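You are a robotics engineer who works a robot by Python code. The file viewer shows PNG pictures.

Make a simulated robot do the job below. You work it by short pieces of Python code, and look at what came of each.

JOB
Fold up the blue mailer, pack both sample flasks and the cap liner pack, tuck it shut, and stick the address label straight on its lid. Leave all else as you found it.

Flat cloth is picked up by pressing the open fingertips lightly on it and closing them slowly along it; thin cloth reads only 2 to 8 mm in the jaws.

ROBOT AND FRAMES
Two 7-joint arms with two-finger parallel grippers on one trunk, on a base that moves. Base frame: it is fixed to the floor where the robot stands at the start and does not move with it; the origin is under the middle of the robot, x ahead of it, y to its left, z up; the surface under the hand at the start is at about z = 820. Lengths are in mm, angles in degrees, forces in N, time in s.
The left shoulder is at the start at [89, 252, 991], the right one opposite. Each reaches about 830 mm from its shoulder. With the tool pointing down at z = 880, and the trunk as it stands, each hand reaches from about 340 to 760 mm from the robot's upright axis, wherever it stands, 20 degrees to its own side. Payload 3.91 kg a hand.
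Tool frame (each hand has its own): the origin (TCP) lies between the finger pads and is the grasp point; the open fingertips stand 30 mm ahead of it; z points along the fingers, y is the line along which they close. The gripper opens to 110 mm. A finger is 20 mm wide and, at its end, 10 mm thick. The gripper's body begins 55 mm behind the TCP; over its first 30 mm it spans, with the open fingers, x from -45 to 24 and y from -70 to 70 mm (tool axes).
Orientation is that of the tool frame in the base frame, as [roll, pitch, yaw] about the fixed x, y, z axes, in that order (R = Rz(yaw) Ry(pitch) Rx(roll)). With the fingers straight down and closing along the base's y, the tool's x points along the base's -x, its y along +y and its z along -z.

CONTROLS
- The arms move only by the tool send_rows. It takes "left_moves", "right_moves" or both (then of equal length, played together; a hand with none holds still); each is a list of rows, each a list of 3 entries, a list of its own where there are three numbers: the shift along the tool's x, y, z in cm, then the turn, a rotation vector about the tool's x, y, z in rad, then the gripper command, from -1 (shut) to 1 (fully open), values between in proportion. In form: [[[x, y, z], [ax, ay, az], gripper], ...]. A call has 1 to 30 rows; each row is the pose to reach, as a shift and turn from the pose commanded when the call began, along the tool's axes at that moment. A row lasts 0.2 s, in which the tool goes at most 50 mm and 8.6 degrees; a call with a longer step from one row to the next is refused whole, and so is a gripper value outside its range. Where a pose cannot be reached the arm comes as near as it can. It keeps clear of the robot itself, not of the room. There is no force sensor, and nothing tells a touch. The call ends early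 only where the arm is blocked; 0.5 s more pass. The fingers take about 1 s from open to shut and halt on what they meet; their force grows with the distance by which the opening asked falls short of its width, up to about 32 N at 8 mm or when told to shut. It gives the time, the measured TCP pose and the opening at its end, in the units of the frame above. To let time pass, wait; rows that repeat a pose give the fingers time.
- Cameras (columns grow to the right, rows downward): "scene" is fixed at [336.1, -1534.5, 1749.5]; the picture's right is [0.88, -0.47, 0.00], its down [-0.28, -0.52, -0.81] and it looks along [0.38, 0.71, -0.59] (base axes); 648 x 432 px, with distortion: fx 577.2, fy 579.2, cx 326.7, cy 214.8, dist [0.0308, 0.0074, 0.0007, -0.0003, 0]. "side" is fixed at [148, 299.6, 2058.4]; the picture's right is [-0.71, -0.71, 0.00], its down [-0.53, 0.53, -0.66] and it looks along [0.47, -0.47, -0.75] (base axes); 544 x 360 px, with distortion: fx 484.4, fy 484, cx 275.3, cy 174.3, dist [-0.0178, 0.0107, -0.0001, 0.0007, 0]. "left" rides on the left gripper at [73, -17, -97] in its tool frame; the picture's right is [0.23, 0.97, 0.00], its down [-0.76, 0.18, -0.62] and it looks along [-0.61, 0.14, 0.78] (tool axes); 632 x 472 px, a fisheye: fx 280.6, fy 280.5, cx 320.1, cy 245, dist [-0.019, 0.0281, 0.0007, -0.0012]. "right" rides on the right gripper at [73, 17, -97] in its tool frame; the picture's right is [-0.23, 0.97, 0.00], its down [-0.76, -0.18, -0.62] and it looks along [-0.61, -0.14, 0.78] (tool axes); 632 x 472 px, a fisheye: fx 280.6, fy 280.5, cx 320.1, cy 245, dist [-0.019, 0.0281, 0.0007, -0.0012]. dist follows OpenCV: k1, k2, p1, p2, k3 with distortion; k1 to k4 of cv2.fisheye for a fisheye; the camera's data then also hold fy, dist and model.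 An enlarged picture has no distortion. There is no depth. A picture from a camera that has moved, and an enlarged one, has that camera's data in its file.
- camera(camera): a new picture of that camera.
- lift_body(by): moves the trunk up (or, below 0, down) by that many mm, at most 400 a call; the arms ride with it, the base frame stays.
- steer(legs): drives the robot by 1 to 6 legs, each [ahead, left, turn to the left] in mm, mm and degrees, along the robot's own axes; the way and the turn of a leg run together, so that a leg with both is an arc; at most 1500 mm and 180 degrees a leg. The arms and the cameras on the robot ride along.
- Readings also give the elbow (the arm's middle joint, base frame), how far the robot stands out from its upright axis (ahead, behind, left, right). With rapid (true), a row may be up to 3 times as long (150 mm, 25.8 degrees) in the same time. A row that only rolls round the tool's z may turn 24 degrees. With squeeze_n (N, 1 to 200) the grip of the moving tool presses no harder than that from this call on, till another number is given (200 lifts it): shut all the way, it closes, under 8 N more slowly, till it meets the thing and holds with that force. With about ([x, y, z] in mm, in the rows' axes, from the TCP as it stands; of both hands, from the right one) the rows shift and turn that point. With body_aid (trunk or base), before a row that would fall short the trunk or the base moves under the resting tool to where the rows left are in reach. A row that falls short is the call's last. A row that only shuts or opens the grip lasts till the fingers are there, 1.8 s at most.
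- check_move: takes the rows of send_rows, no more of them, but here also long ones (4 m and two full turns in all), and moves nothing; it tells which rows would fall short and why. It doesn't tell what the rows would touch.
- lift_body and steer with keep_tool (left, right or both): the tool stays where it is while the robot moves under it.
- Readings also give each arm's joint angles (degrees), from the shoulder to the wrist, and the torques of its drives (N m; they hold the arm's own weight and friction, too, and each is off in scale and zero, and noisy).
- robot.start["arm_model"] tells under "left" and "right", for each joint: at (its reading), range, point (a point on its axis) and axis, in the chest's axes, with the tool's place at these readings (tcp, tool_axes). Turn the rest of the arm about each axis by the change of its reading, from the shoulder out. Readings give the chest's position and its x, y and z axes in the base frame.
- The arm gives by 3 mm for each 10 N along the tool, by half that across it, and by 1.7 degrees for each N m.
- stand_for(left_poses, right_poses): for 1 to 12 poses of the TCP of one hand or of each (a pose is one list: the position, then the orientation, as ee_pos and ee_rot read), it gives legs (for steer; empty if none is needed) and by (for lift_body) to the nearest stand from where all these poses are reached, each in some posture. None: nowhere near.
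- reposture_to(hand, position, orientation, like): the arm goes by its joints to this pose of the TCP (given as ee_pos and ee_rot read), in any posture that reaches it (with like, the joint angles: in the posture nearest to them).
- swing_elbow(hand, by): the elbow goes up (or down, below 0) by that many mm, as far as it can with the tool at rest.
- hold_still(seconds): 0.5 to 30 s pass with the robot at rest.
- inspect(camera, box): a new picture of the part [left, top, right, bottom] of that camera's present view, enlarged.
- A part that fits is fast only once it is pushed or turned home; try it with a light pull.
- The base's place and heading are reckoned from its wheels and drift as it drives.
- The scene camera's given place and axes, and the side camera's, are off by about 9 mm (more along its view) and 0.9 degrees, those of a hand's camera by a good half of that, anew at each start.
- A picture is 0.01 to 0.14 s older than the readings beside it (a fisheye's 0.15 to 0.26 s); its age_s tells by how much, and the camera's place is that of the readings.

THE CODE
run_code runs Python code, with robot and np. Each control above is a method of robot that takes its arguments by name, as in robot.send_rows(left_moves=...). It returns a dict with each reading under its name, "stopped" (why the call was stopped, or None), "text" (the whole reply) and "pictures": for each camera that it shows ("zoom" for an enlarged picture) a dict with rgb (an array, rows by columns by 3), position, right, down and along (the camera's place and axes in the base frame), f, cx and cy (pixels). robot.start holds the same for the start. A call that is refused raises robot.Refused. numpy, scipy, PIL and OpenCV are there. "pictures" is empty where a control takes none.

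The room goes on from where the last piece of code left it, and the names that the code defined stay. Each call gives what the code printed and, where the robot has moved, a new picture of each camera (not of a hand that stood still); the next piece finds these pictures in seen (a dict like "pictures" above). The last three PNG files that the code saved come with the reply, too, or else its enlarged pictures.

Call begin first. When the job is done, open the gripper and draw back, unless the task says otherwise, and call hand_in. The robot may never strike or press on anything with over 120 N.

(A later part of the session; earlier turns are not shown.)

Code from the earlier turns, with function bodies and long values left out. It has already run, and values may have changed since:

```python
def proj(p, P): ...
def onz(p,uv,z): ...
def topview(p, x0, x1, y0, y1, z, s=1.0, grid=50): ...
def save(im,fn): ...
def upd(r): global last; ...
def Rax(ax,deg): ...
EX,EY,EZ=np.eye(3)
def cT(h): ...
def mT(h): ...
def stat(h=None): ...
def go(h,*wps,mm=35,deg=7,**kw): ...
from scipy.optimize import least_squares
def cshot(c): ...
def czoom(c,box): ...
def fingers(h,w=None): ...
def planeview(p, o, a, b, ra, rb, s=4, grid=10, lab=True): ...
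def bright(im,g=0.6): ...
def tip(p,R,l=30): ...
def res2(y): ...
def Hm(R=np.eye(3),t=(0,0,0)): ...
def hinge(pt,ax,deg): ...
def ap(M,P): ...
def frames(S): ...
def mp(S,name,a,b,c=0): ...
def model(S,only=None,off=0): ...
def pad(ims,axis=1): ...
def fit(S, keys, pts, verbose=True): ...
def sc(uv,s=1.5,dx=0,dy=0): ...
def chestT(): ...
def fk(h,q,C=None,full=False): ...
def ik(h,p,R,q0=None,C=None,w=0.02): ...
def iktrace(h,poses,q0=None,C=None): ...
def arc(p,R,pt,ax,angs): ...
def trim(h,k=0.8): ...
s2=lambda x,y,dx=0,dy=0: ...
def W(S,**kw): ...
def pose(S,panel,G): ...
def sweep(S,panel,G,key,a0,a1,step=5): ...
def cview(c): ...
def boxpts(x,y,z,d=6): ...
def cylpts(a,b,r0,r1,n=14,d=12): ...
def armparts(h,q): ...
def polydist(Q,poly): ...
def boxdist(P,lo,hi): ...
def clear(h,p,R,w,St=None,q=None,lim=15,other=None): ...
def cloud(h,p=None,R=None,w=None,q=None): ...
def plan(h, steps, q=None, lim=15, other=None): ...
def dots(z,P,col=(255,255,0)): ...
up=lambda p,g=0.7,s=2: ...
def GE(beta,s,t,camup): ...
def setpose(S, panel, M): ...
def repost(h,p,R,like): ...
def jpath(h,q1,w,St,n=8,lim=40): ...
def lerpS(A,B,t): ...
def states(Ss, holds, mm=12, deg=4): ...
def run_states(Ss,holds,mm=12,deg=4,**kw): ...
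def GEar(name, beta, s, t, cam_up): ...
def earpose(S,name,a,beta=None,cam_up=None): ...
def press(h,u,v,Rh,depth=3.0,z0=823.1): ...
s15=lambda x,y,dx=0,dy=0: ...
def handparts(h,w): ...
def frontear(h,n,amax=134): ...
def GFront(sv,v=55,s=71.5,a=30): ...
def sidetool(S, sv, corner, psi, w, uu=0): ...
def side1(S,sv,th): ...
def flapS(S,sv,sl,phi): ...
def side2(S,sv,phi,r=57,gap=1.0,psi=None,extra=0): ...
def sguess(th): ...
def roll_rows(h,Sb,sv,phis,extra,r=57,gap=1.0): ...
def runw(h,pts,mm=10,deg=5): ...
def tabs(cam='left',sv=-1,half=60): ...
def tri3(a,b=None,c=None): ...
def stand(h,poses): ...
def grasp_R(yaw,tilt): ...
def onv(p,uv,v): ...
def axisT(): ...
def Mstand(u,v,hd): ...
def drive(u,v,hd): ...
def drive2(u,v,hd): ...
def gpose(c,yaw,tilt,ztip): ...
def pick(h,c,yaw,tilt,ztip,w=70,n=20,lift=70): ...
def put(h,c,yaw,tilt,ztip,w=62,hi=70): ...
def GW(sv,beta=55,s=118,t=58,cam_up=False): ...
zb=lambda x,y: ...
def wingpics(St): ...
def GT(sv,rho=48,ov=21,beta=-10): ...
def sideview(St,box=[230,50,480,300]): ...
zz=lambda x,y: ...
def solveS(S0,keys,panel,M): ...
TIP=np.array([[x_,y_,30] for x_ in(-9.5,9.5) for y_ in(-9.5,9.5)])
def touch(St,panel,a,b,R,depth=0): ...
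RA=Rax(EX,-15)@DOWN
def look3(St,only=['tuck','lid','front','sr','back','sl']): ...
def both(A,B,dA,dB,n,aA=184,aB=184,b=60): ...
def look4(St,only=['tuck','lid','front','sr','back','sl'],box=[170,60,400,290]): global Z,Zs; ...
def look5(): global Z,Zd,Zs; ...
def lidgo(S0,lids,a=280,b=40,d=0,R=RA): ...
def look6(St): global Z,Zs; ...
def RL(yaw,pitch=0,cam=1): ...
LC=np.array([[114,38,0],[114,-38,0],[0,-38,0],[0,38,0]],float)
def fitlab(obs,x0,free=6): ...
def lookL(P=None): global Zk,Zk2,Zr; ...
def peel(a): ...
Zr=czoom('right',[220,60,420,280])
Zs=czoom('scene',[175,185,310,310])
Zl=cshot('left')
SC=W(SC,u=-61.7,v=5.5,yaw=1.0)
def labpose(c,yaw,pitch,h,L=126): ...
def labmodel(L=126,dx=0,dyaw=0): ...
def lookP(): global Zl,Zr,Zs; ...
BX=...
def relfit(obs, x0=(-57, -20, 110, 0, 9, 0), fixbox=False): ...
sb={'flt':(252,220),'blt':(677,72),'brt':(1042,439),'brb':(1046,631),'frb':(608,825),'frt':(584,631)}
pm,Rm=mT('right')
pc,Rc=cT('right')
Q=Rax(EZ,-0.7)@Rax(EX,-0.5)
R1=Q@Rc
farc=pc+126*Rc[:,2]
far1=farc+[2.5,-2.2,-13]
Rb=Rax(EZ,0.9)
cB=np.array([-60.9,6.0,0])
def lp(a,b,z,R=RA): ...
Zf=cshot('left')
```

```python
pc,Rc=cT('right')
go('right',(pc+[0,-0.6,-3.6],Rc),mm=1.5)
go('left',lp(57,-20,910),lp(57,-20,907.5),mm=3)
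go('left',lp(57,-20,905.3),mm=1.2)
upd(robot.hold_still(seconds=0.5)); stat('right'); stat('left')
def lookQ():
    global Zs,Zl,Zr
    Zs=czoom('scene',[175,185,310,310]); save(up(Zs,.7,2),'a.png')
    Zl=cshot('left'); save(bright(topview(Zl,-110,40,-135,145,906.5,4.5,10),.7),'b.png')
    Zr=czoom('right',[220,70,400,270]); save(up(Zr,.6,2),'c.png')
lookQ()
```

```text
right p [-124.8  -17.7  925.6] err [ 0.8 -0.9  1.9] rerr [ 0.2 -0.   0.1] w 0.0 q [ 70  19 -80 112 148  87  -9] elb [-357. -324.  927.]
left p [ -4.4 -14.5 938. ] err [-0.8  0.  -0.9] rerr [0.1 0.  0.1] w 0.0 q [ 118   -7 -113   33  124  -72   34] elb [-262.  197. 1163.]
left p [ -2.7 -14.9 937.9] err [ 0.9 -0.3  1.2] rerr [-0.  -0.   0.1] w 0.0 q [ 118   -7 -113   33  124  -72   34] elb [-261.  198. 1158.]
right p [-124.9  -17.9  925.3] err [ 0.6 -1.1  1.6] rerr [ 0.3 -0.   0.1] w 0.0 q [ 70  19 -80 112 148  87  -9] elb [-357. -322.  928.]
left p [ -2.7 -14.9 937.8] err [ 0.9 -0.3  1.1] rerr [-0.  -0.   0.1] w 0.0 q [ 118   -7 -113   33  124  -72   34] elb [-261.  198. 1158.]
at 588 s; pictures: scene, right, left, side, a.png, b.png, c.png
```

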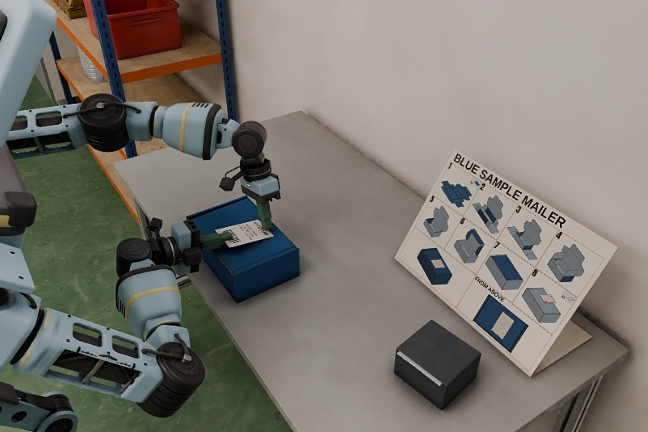

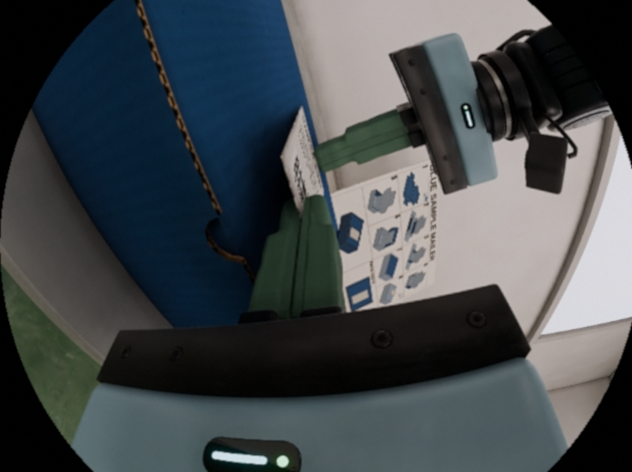

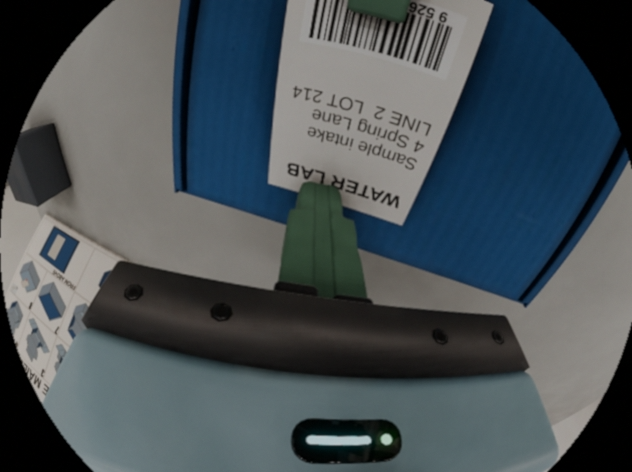

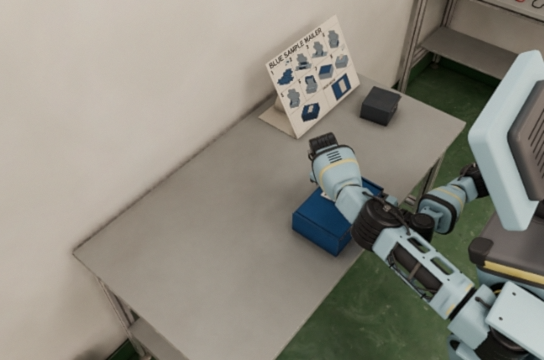

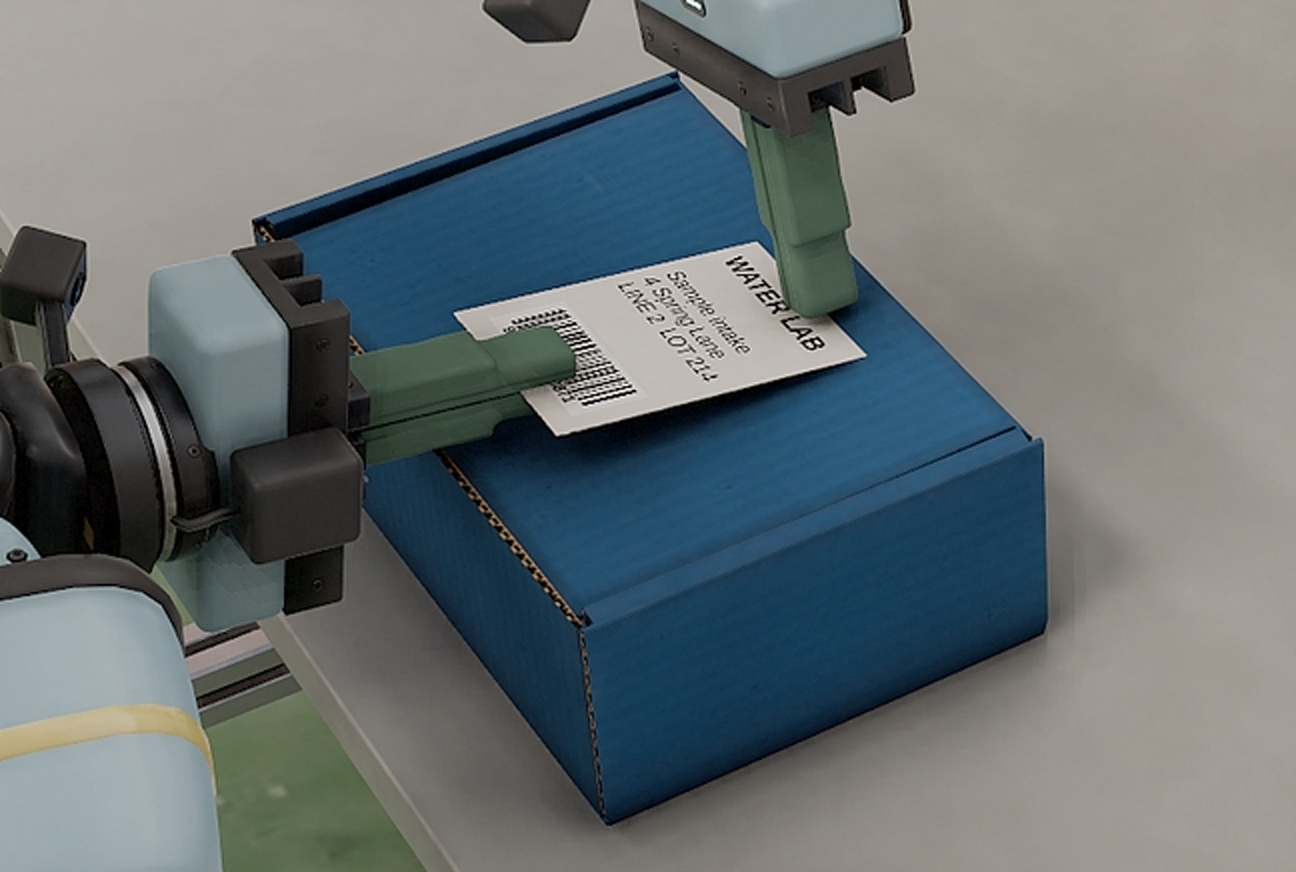

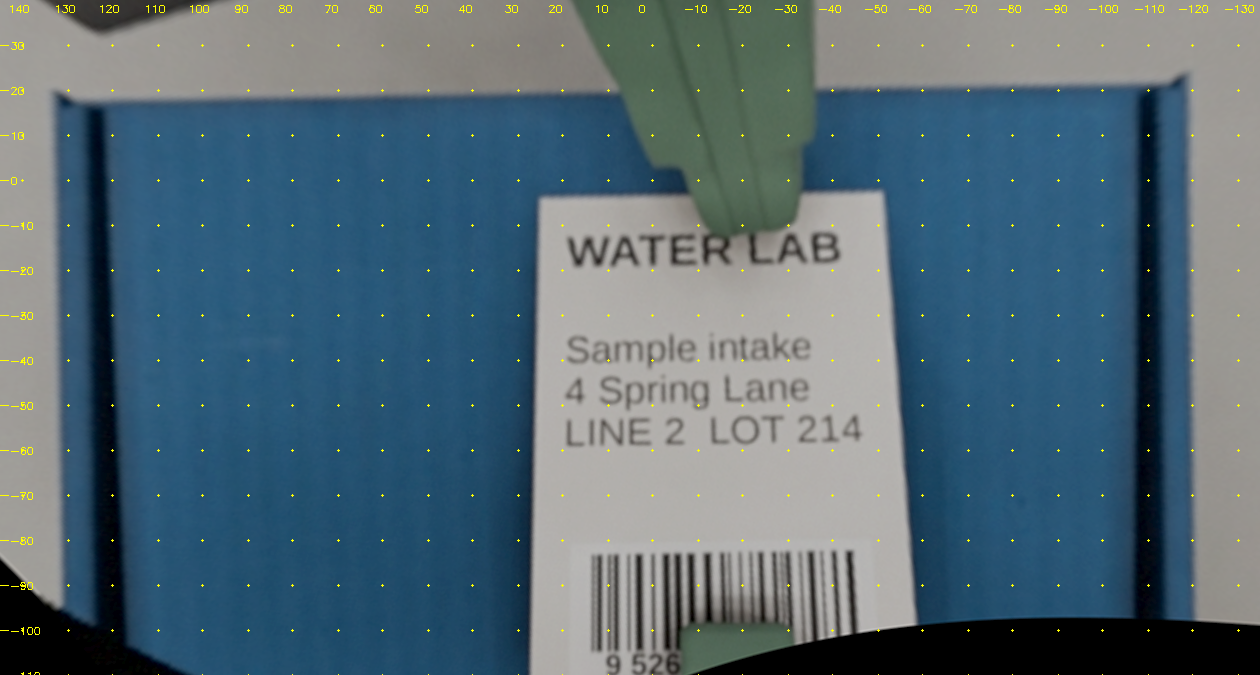

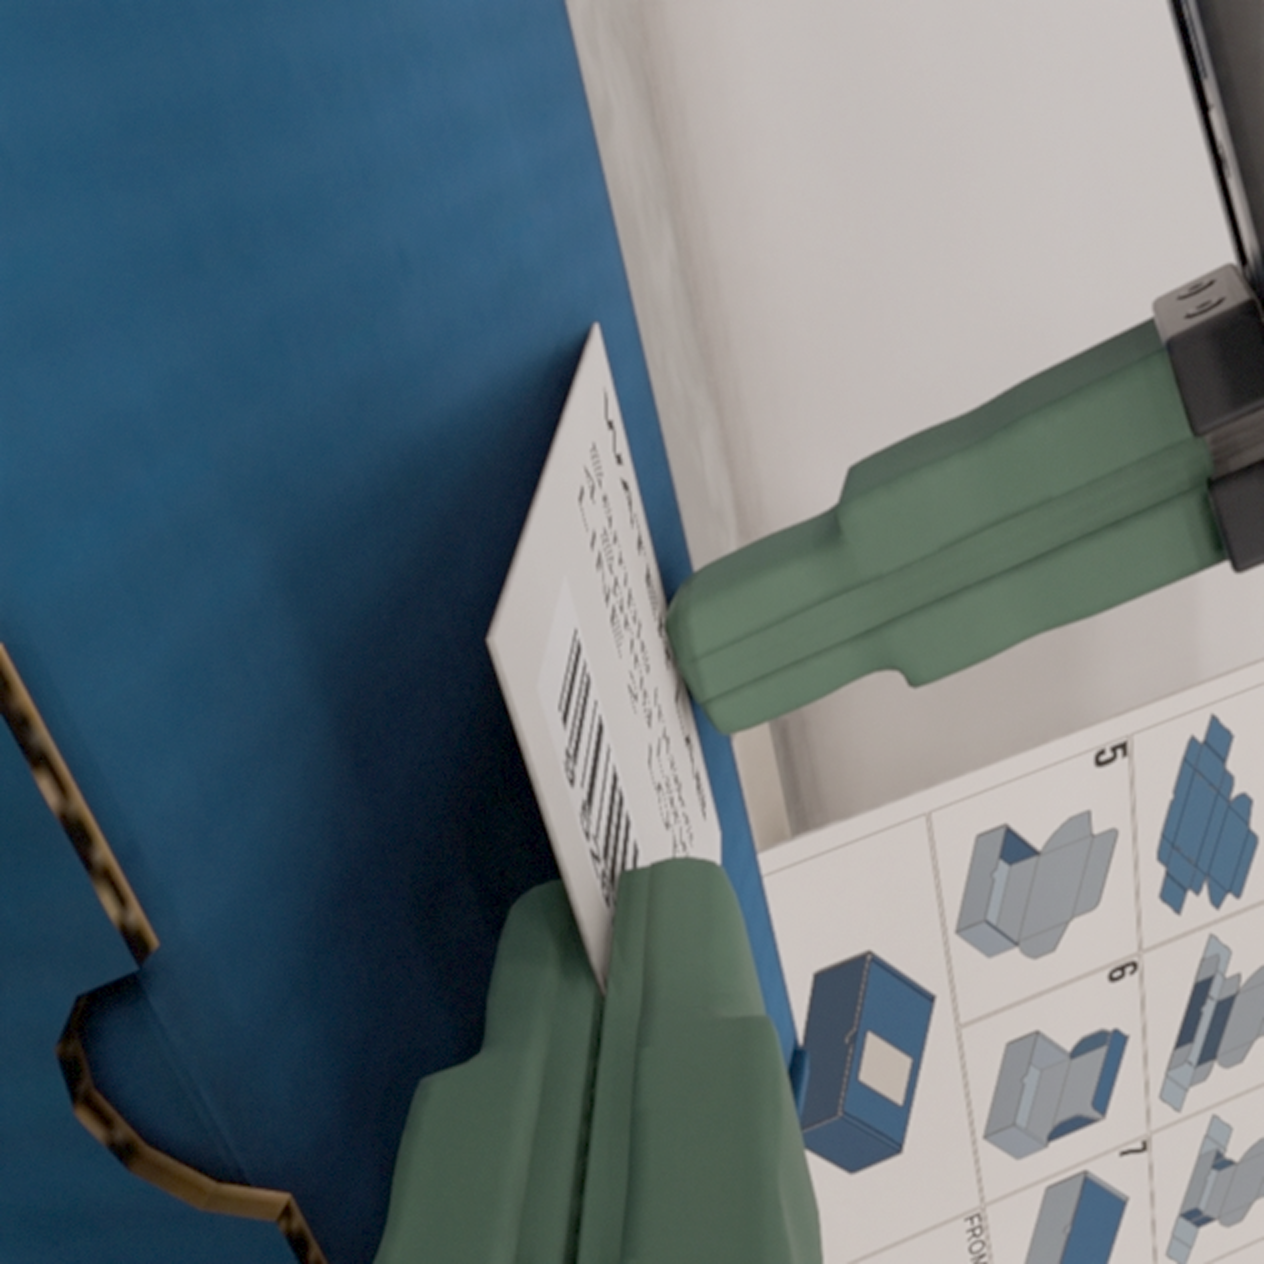

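```python
go('left',lp(57,-20,903.6),mm=1)
pc,Rc=cT('right')
go('right',(pc+1.0*Rc[:,1],Rc,6),(pc+1.0*Rc[:,1],Rc,6),(pc+1.0*Rc[:,1],Rc,6))
pc,Rc=cT('right'); eb=Rb@EX
go('right',(pc-10*eb,Rc),mm=2)
upd(robot.hold_still(seconds=0.5)); stat('left')
lookQ()
```

```text
left p [ -2.8 -14.9 937.5] err [ 0.8 -0.3  2.5] rerr [ 0.  -0.1  0.1] w 0.0 q [ 118   -7 -113   33  124  -72   34] elb [-261.  198. 1158.]
right p [-125.9  -17.9  924.1] err [-0.5 -1.1 -0.6] rerr [ 0.3 -0.   0.1] w 6.1 q [ 70  19 -80 112 148  87  -9] elb [-357. -322.  928.]
right p [-134.5  -18.4  925.3] err [ 0.9 -1.5  0.6] rerr [ 0.3 -0.   0.1] w 6.1 q [ 69  20 -81 114 147  88 -10] elb [-363. -323.  926.]
left p [ -4.2 -15.1 936.4] err [-0.6 -0.6  1.4] rerr [-0.  -0.   0.1] w 0.0 q [ 118   -7 -113   33  124  -72   34] elb [-261.  198. 1158.]
at 591 s; pictures: scene, right, side, a.png, b.png, c.png
```

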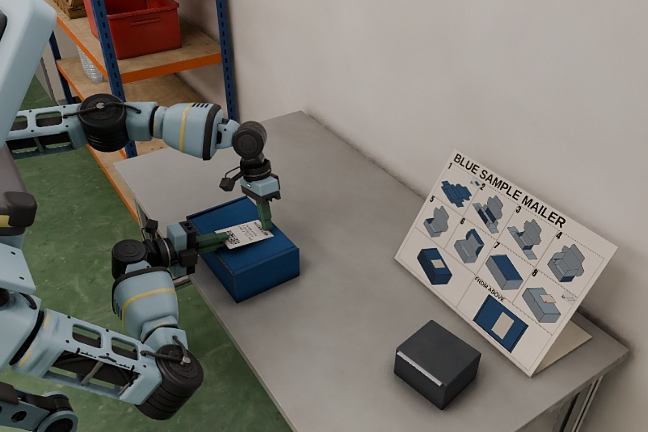

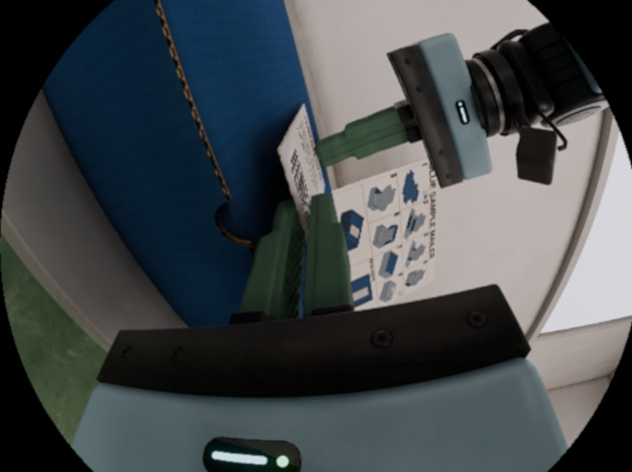

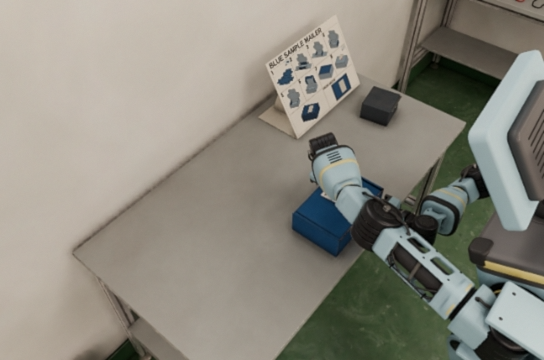

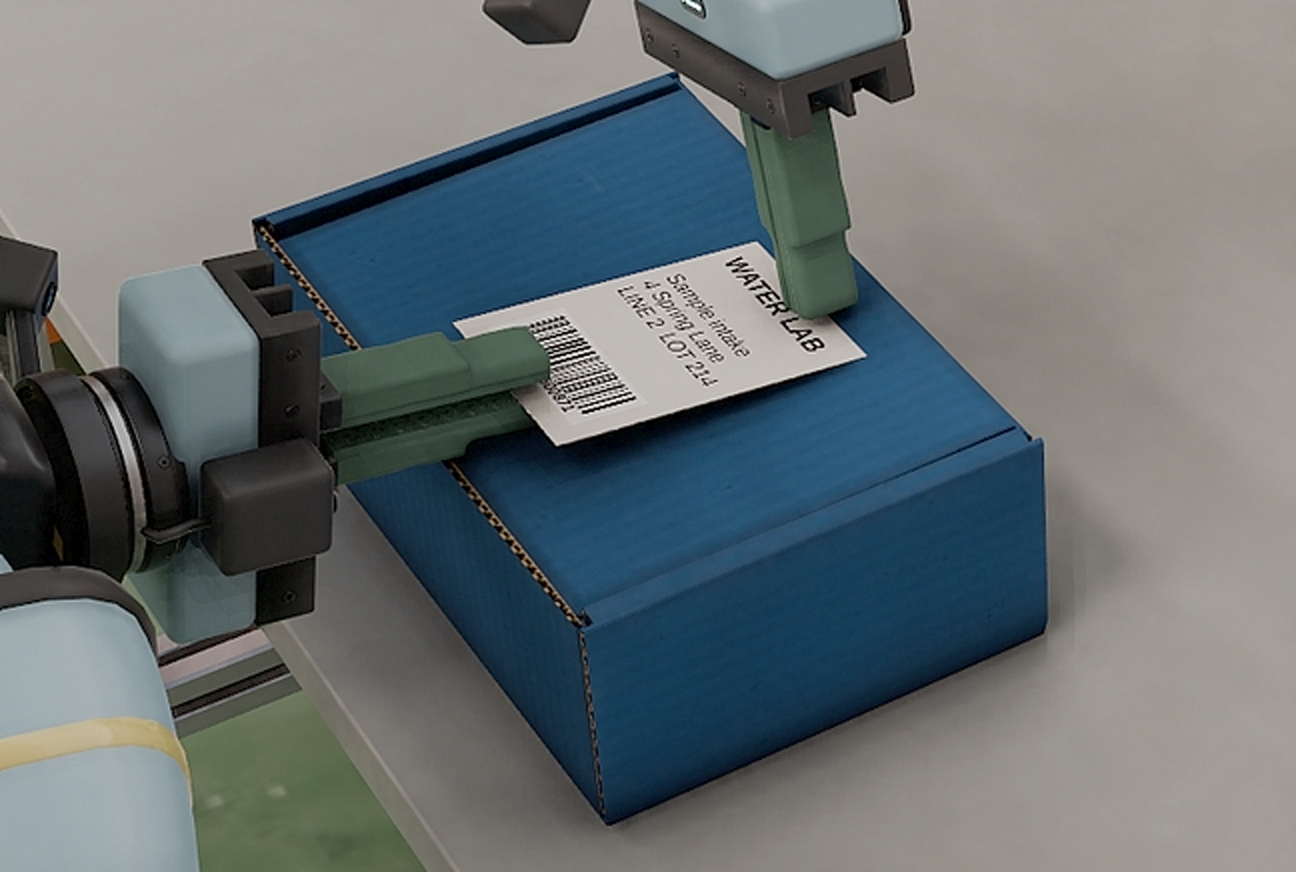

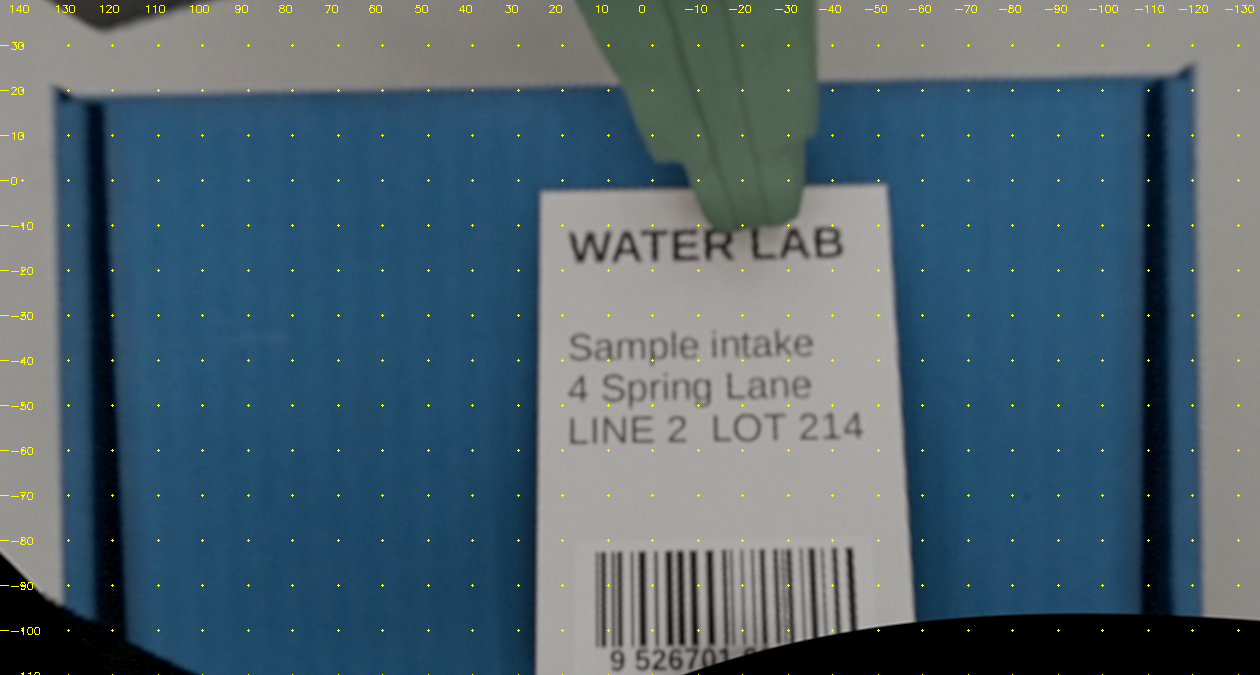

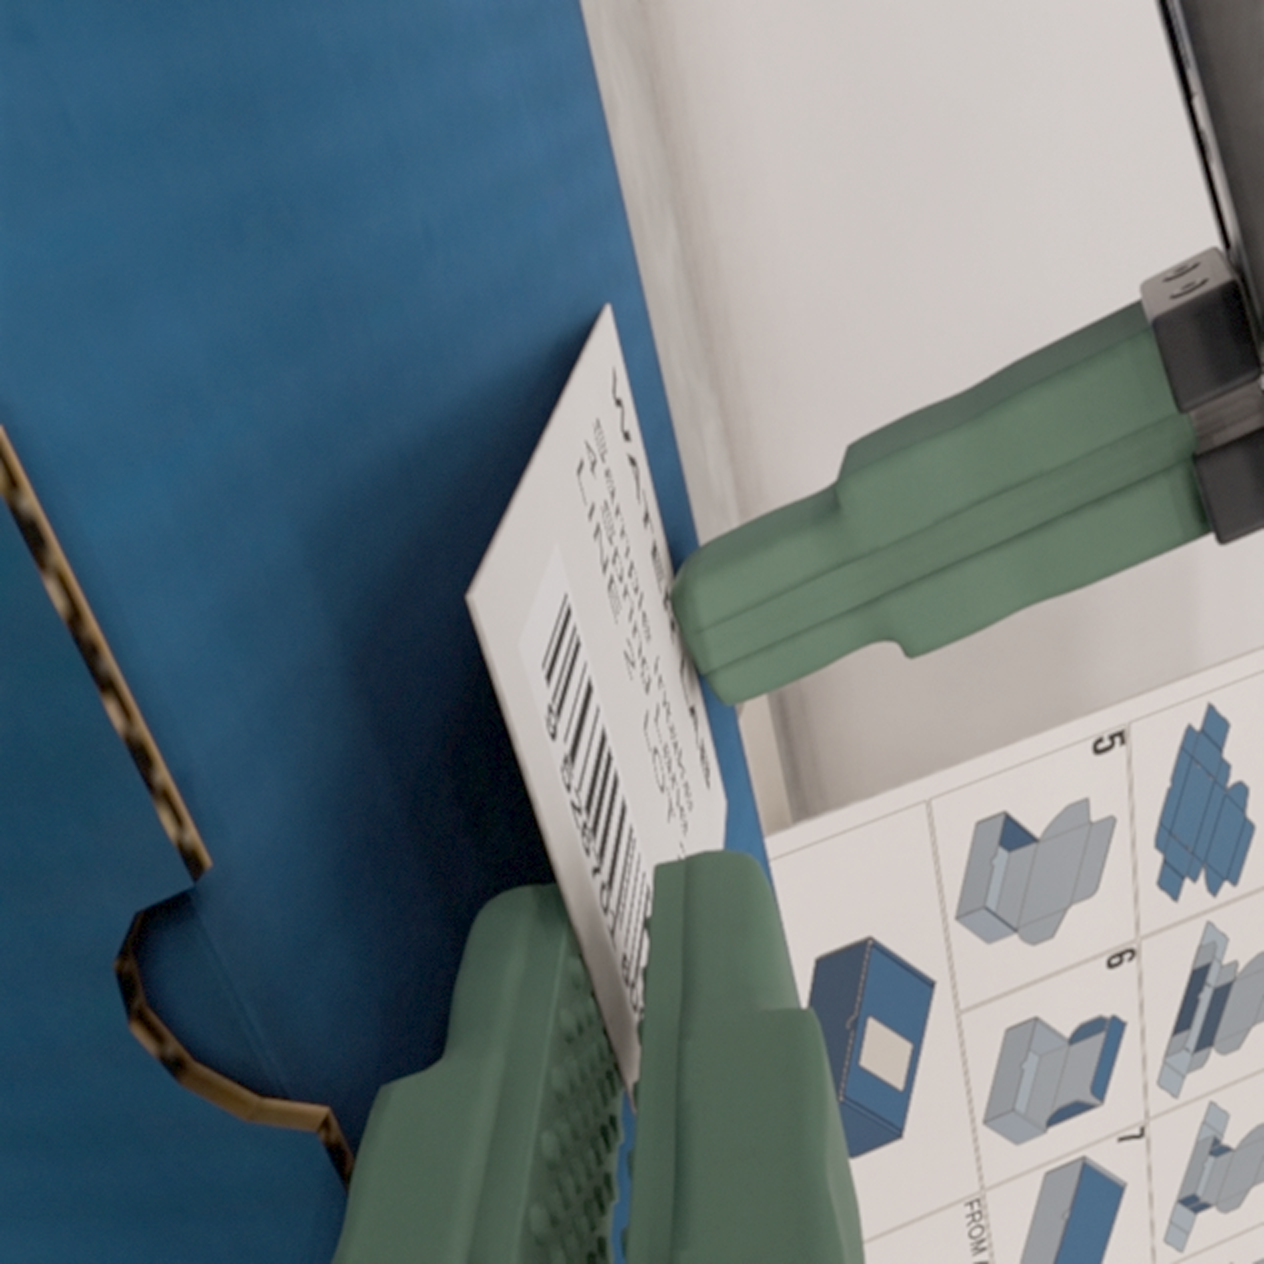

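```python
go('left',lp(57,-20,903.0),mm=1)
pc,Rc=cT('right')
go('right',(pc-14*eb,Rc),mm=1.5)
go('right',(pc-30*eb+[0,0,3],Rc),mm=6)
upd(robot.hold_still(seconds=0.5)); stat('left')
lookQ()
```

```text
left p [ -4.2 -15.1 936.3] err [-0.6 -0.6  1.9] rerr [-0.  -0.   0.1] w 0.0 q [ 118   -7 -113   33  124  -72   34] elb [-261.  198. 1158.]
right p [-149.2  -16.8  925. ] err [0.2 0.4 0.3] rerr [ 0.3 -0.1  0.1] w 6.0 q [ 68  20 -81 116 145  90 -10] elb [-363. -326.  920.]
right p [-164.8  -16.9  928.1] err [0.6 0.5 0.4] rerr [ 0.3 -0.   0.2] w 6.0 q [ 68  20 -82 118 145  92 -11] elb [-369. -325.  919.]
left p [ -2.5 -13.4 937.4] err [1.1 1.1 3. ] rerr [ 0.  -0.1  0.1] w 0.0 q [ 118   -7 -113   33  124  -72   34] elb [-262.  196. 1158.]
at 596 s; pictures: scene, right, side, a.png, b.png, c.png
```

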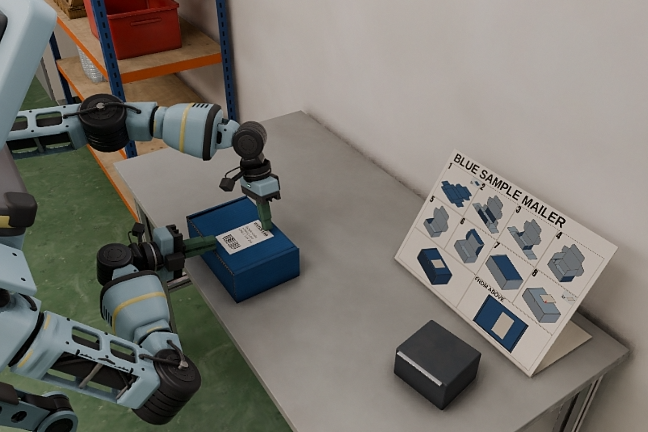

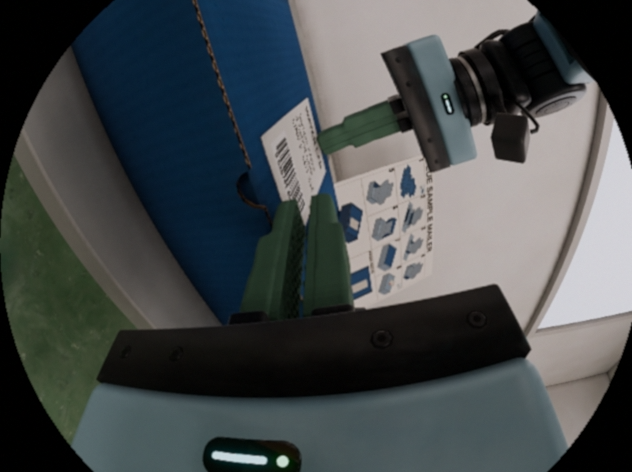

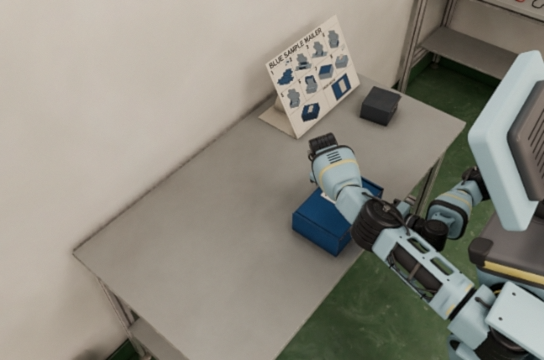

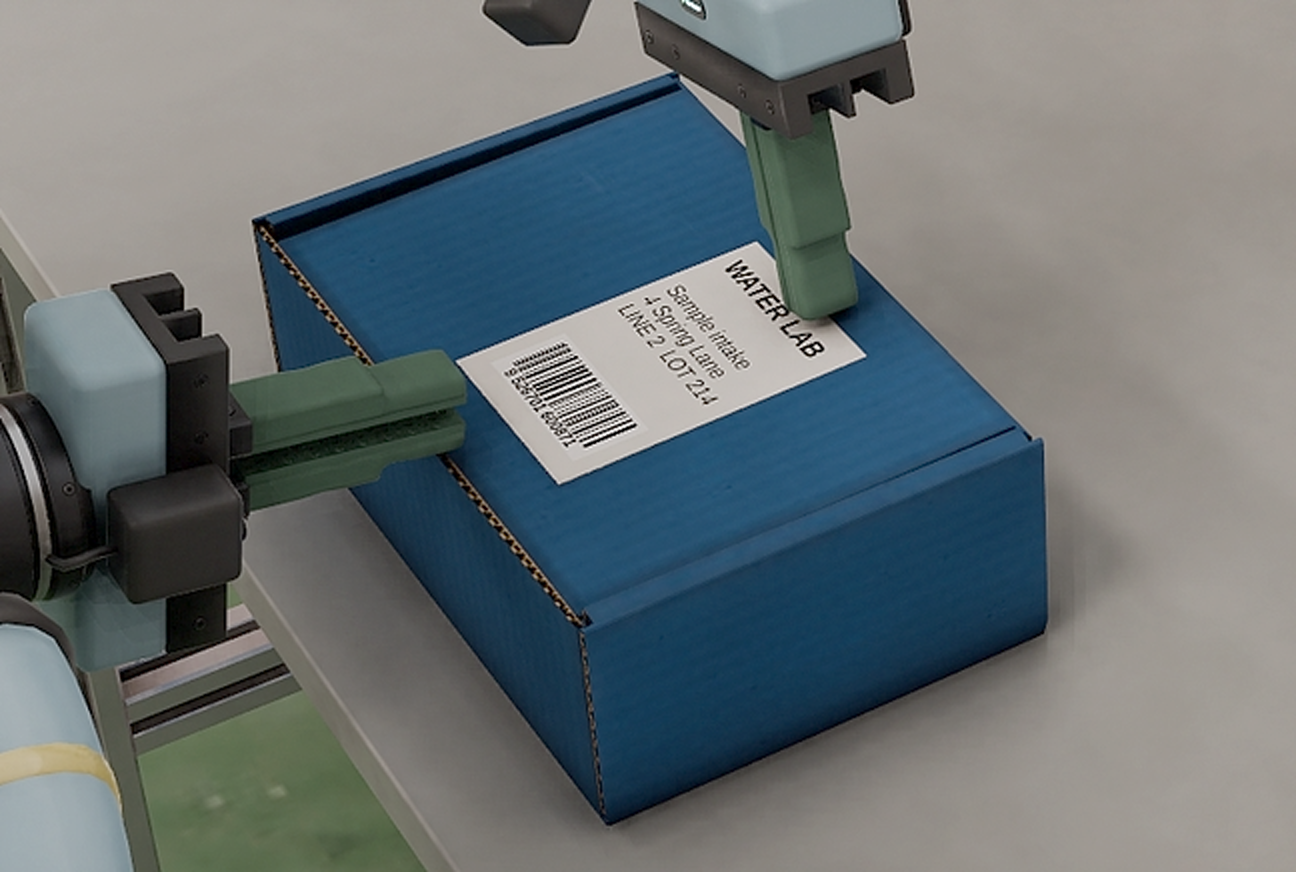

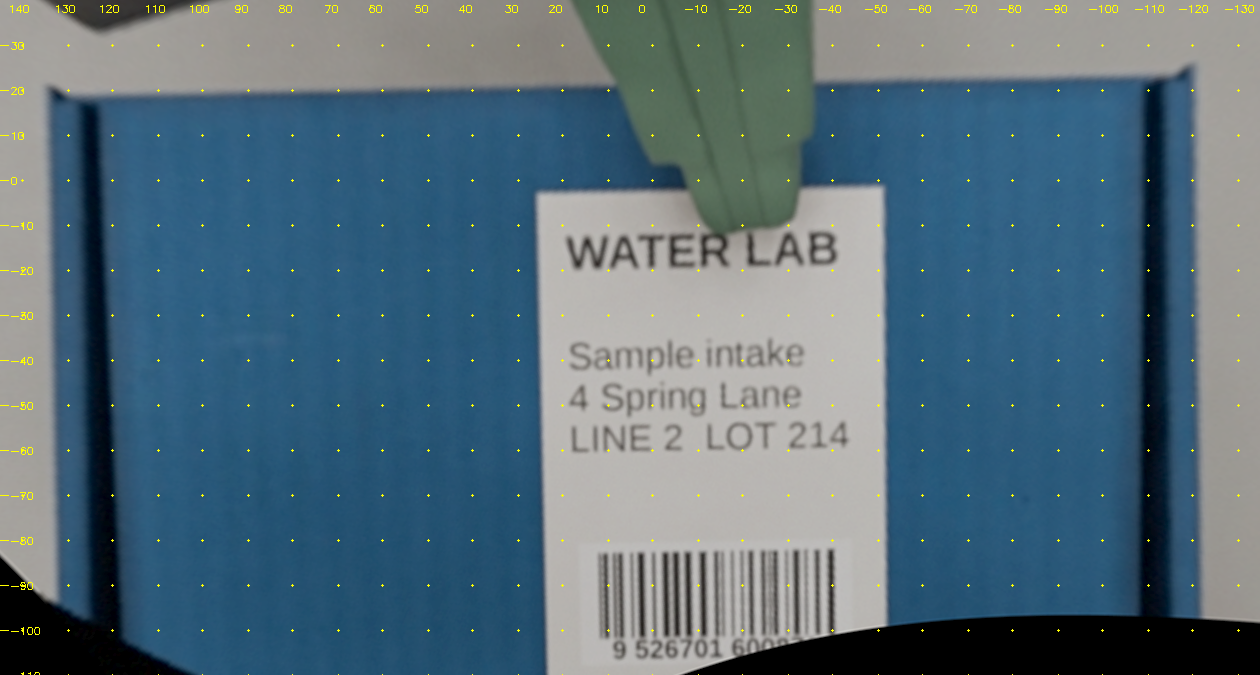

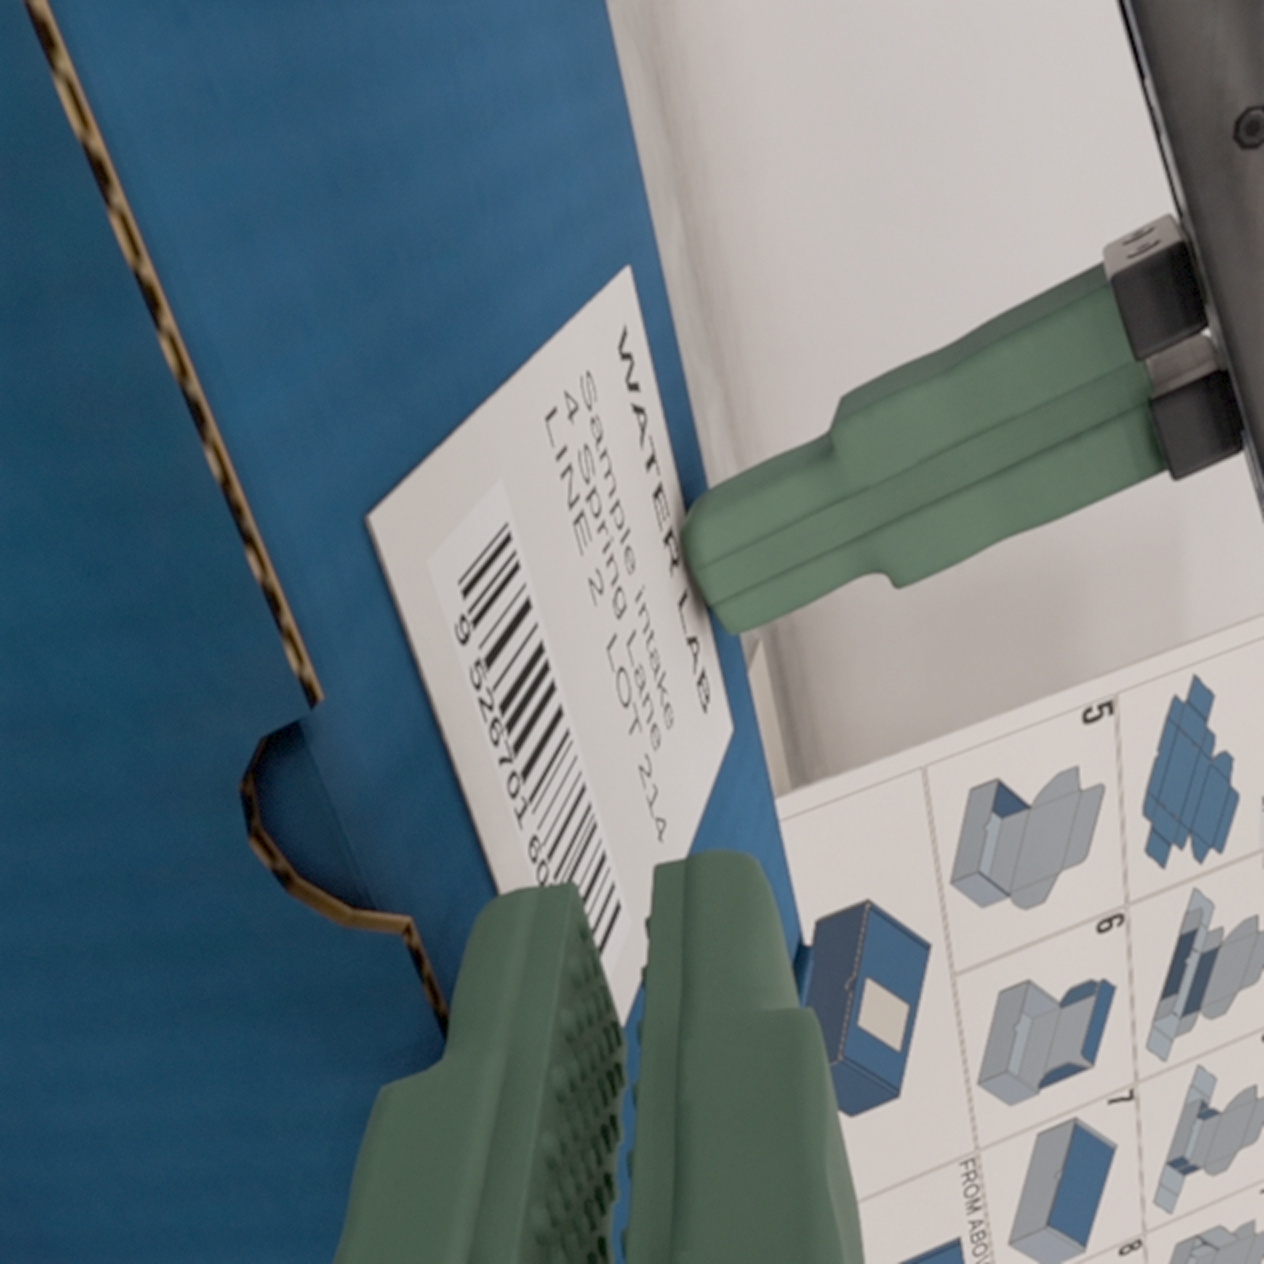

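```python
pc,Rc=cT('right')
go('right',(pc+[-20,0,15],Rc),(pc+[-20,-190,15],Rc,40),mm=25)
def dab(a,b,zs,hold=1.0):
    go('left',lp(a,b,914),mm=20,quiet=True); go('left',lp(a,b,908),mm=4,quiet=True); e0=mT('left')[0][2]-cT('left')[0][2]
    out=[]
    for z in zs:
        go('left',lp(a,b,z),mm=1.5,quiet=True); out.append((z,round(mT('left')[0][2]-31.4,1)))
    upd(robot.hold_still(seconds=hold)); print(a,b,'free err %.1f'%e0,out,'held %.1f'%(mT('left')[0][2]-31.4))
    go('left',lp(a,b,908),mm=3,quiet=True); go('left',lp(a,b,914),mm=6,quiet=True)
go('left',lp(57,-20,908),lp(57,-20,914),mm=3)
dab(40,-20,[904.5,902.5,901.5])
dab(0,-20,[904,902,900.5])
lookQ()
```

```text
right p [-184.4 -207.3  941.8] err [ 1.   0.1 -0.9] rerr [ 0.3 -0.1  0.2] w 40.1 q [ 62  57 -76 138 148  77  -1] elb [-459. -506.  999.]
left p [ -3.2 -14.6 944.9] err [ 0.4 -0.1 -0.5] rerr [ 0.1 -0.1  0.1] w 0.0 q [ 119   -6 -112   34  124  -72   35] elb [-261.  197. 1166.]
40 -20 free err -0.9 [(904.5, np.float64(905.3)), (902.5, np.float64(905.1)), (901.5, np.float64(904.9))] held 904.8
0 -20 free err -1.0 [(904, np.float64(904.3)), (902, np.float64(904.0)), (900.5, np.float64(903.8))] held 903.8
at 611 s; pictures: scene, right, left, side, a.png, b.png, c.png
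```

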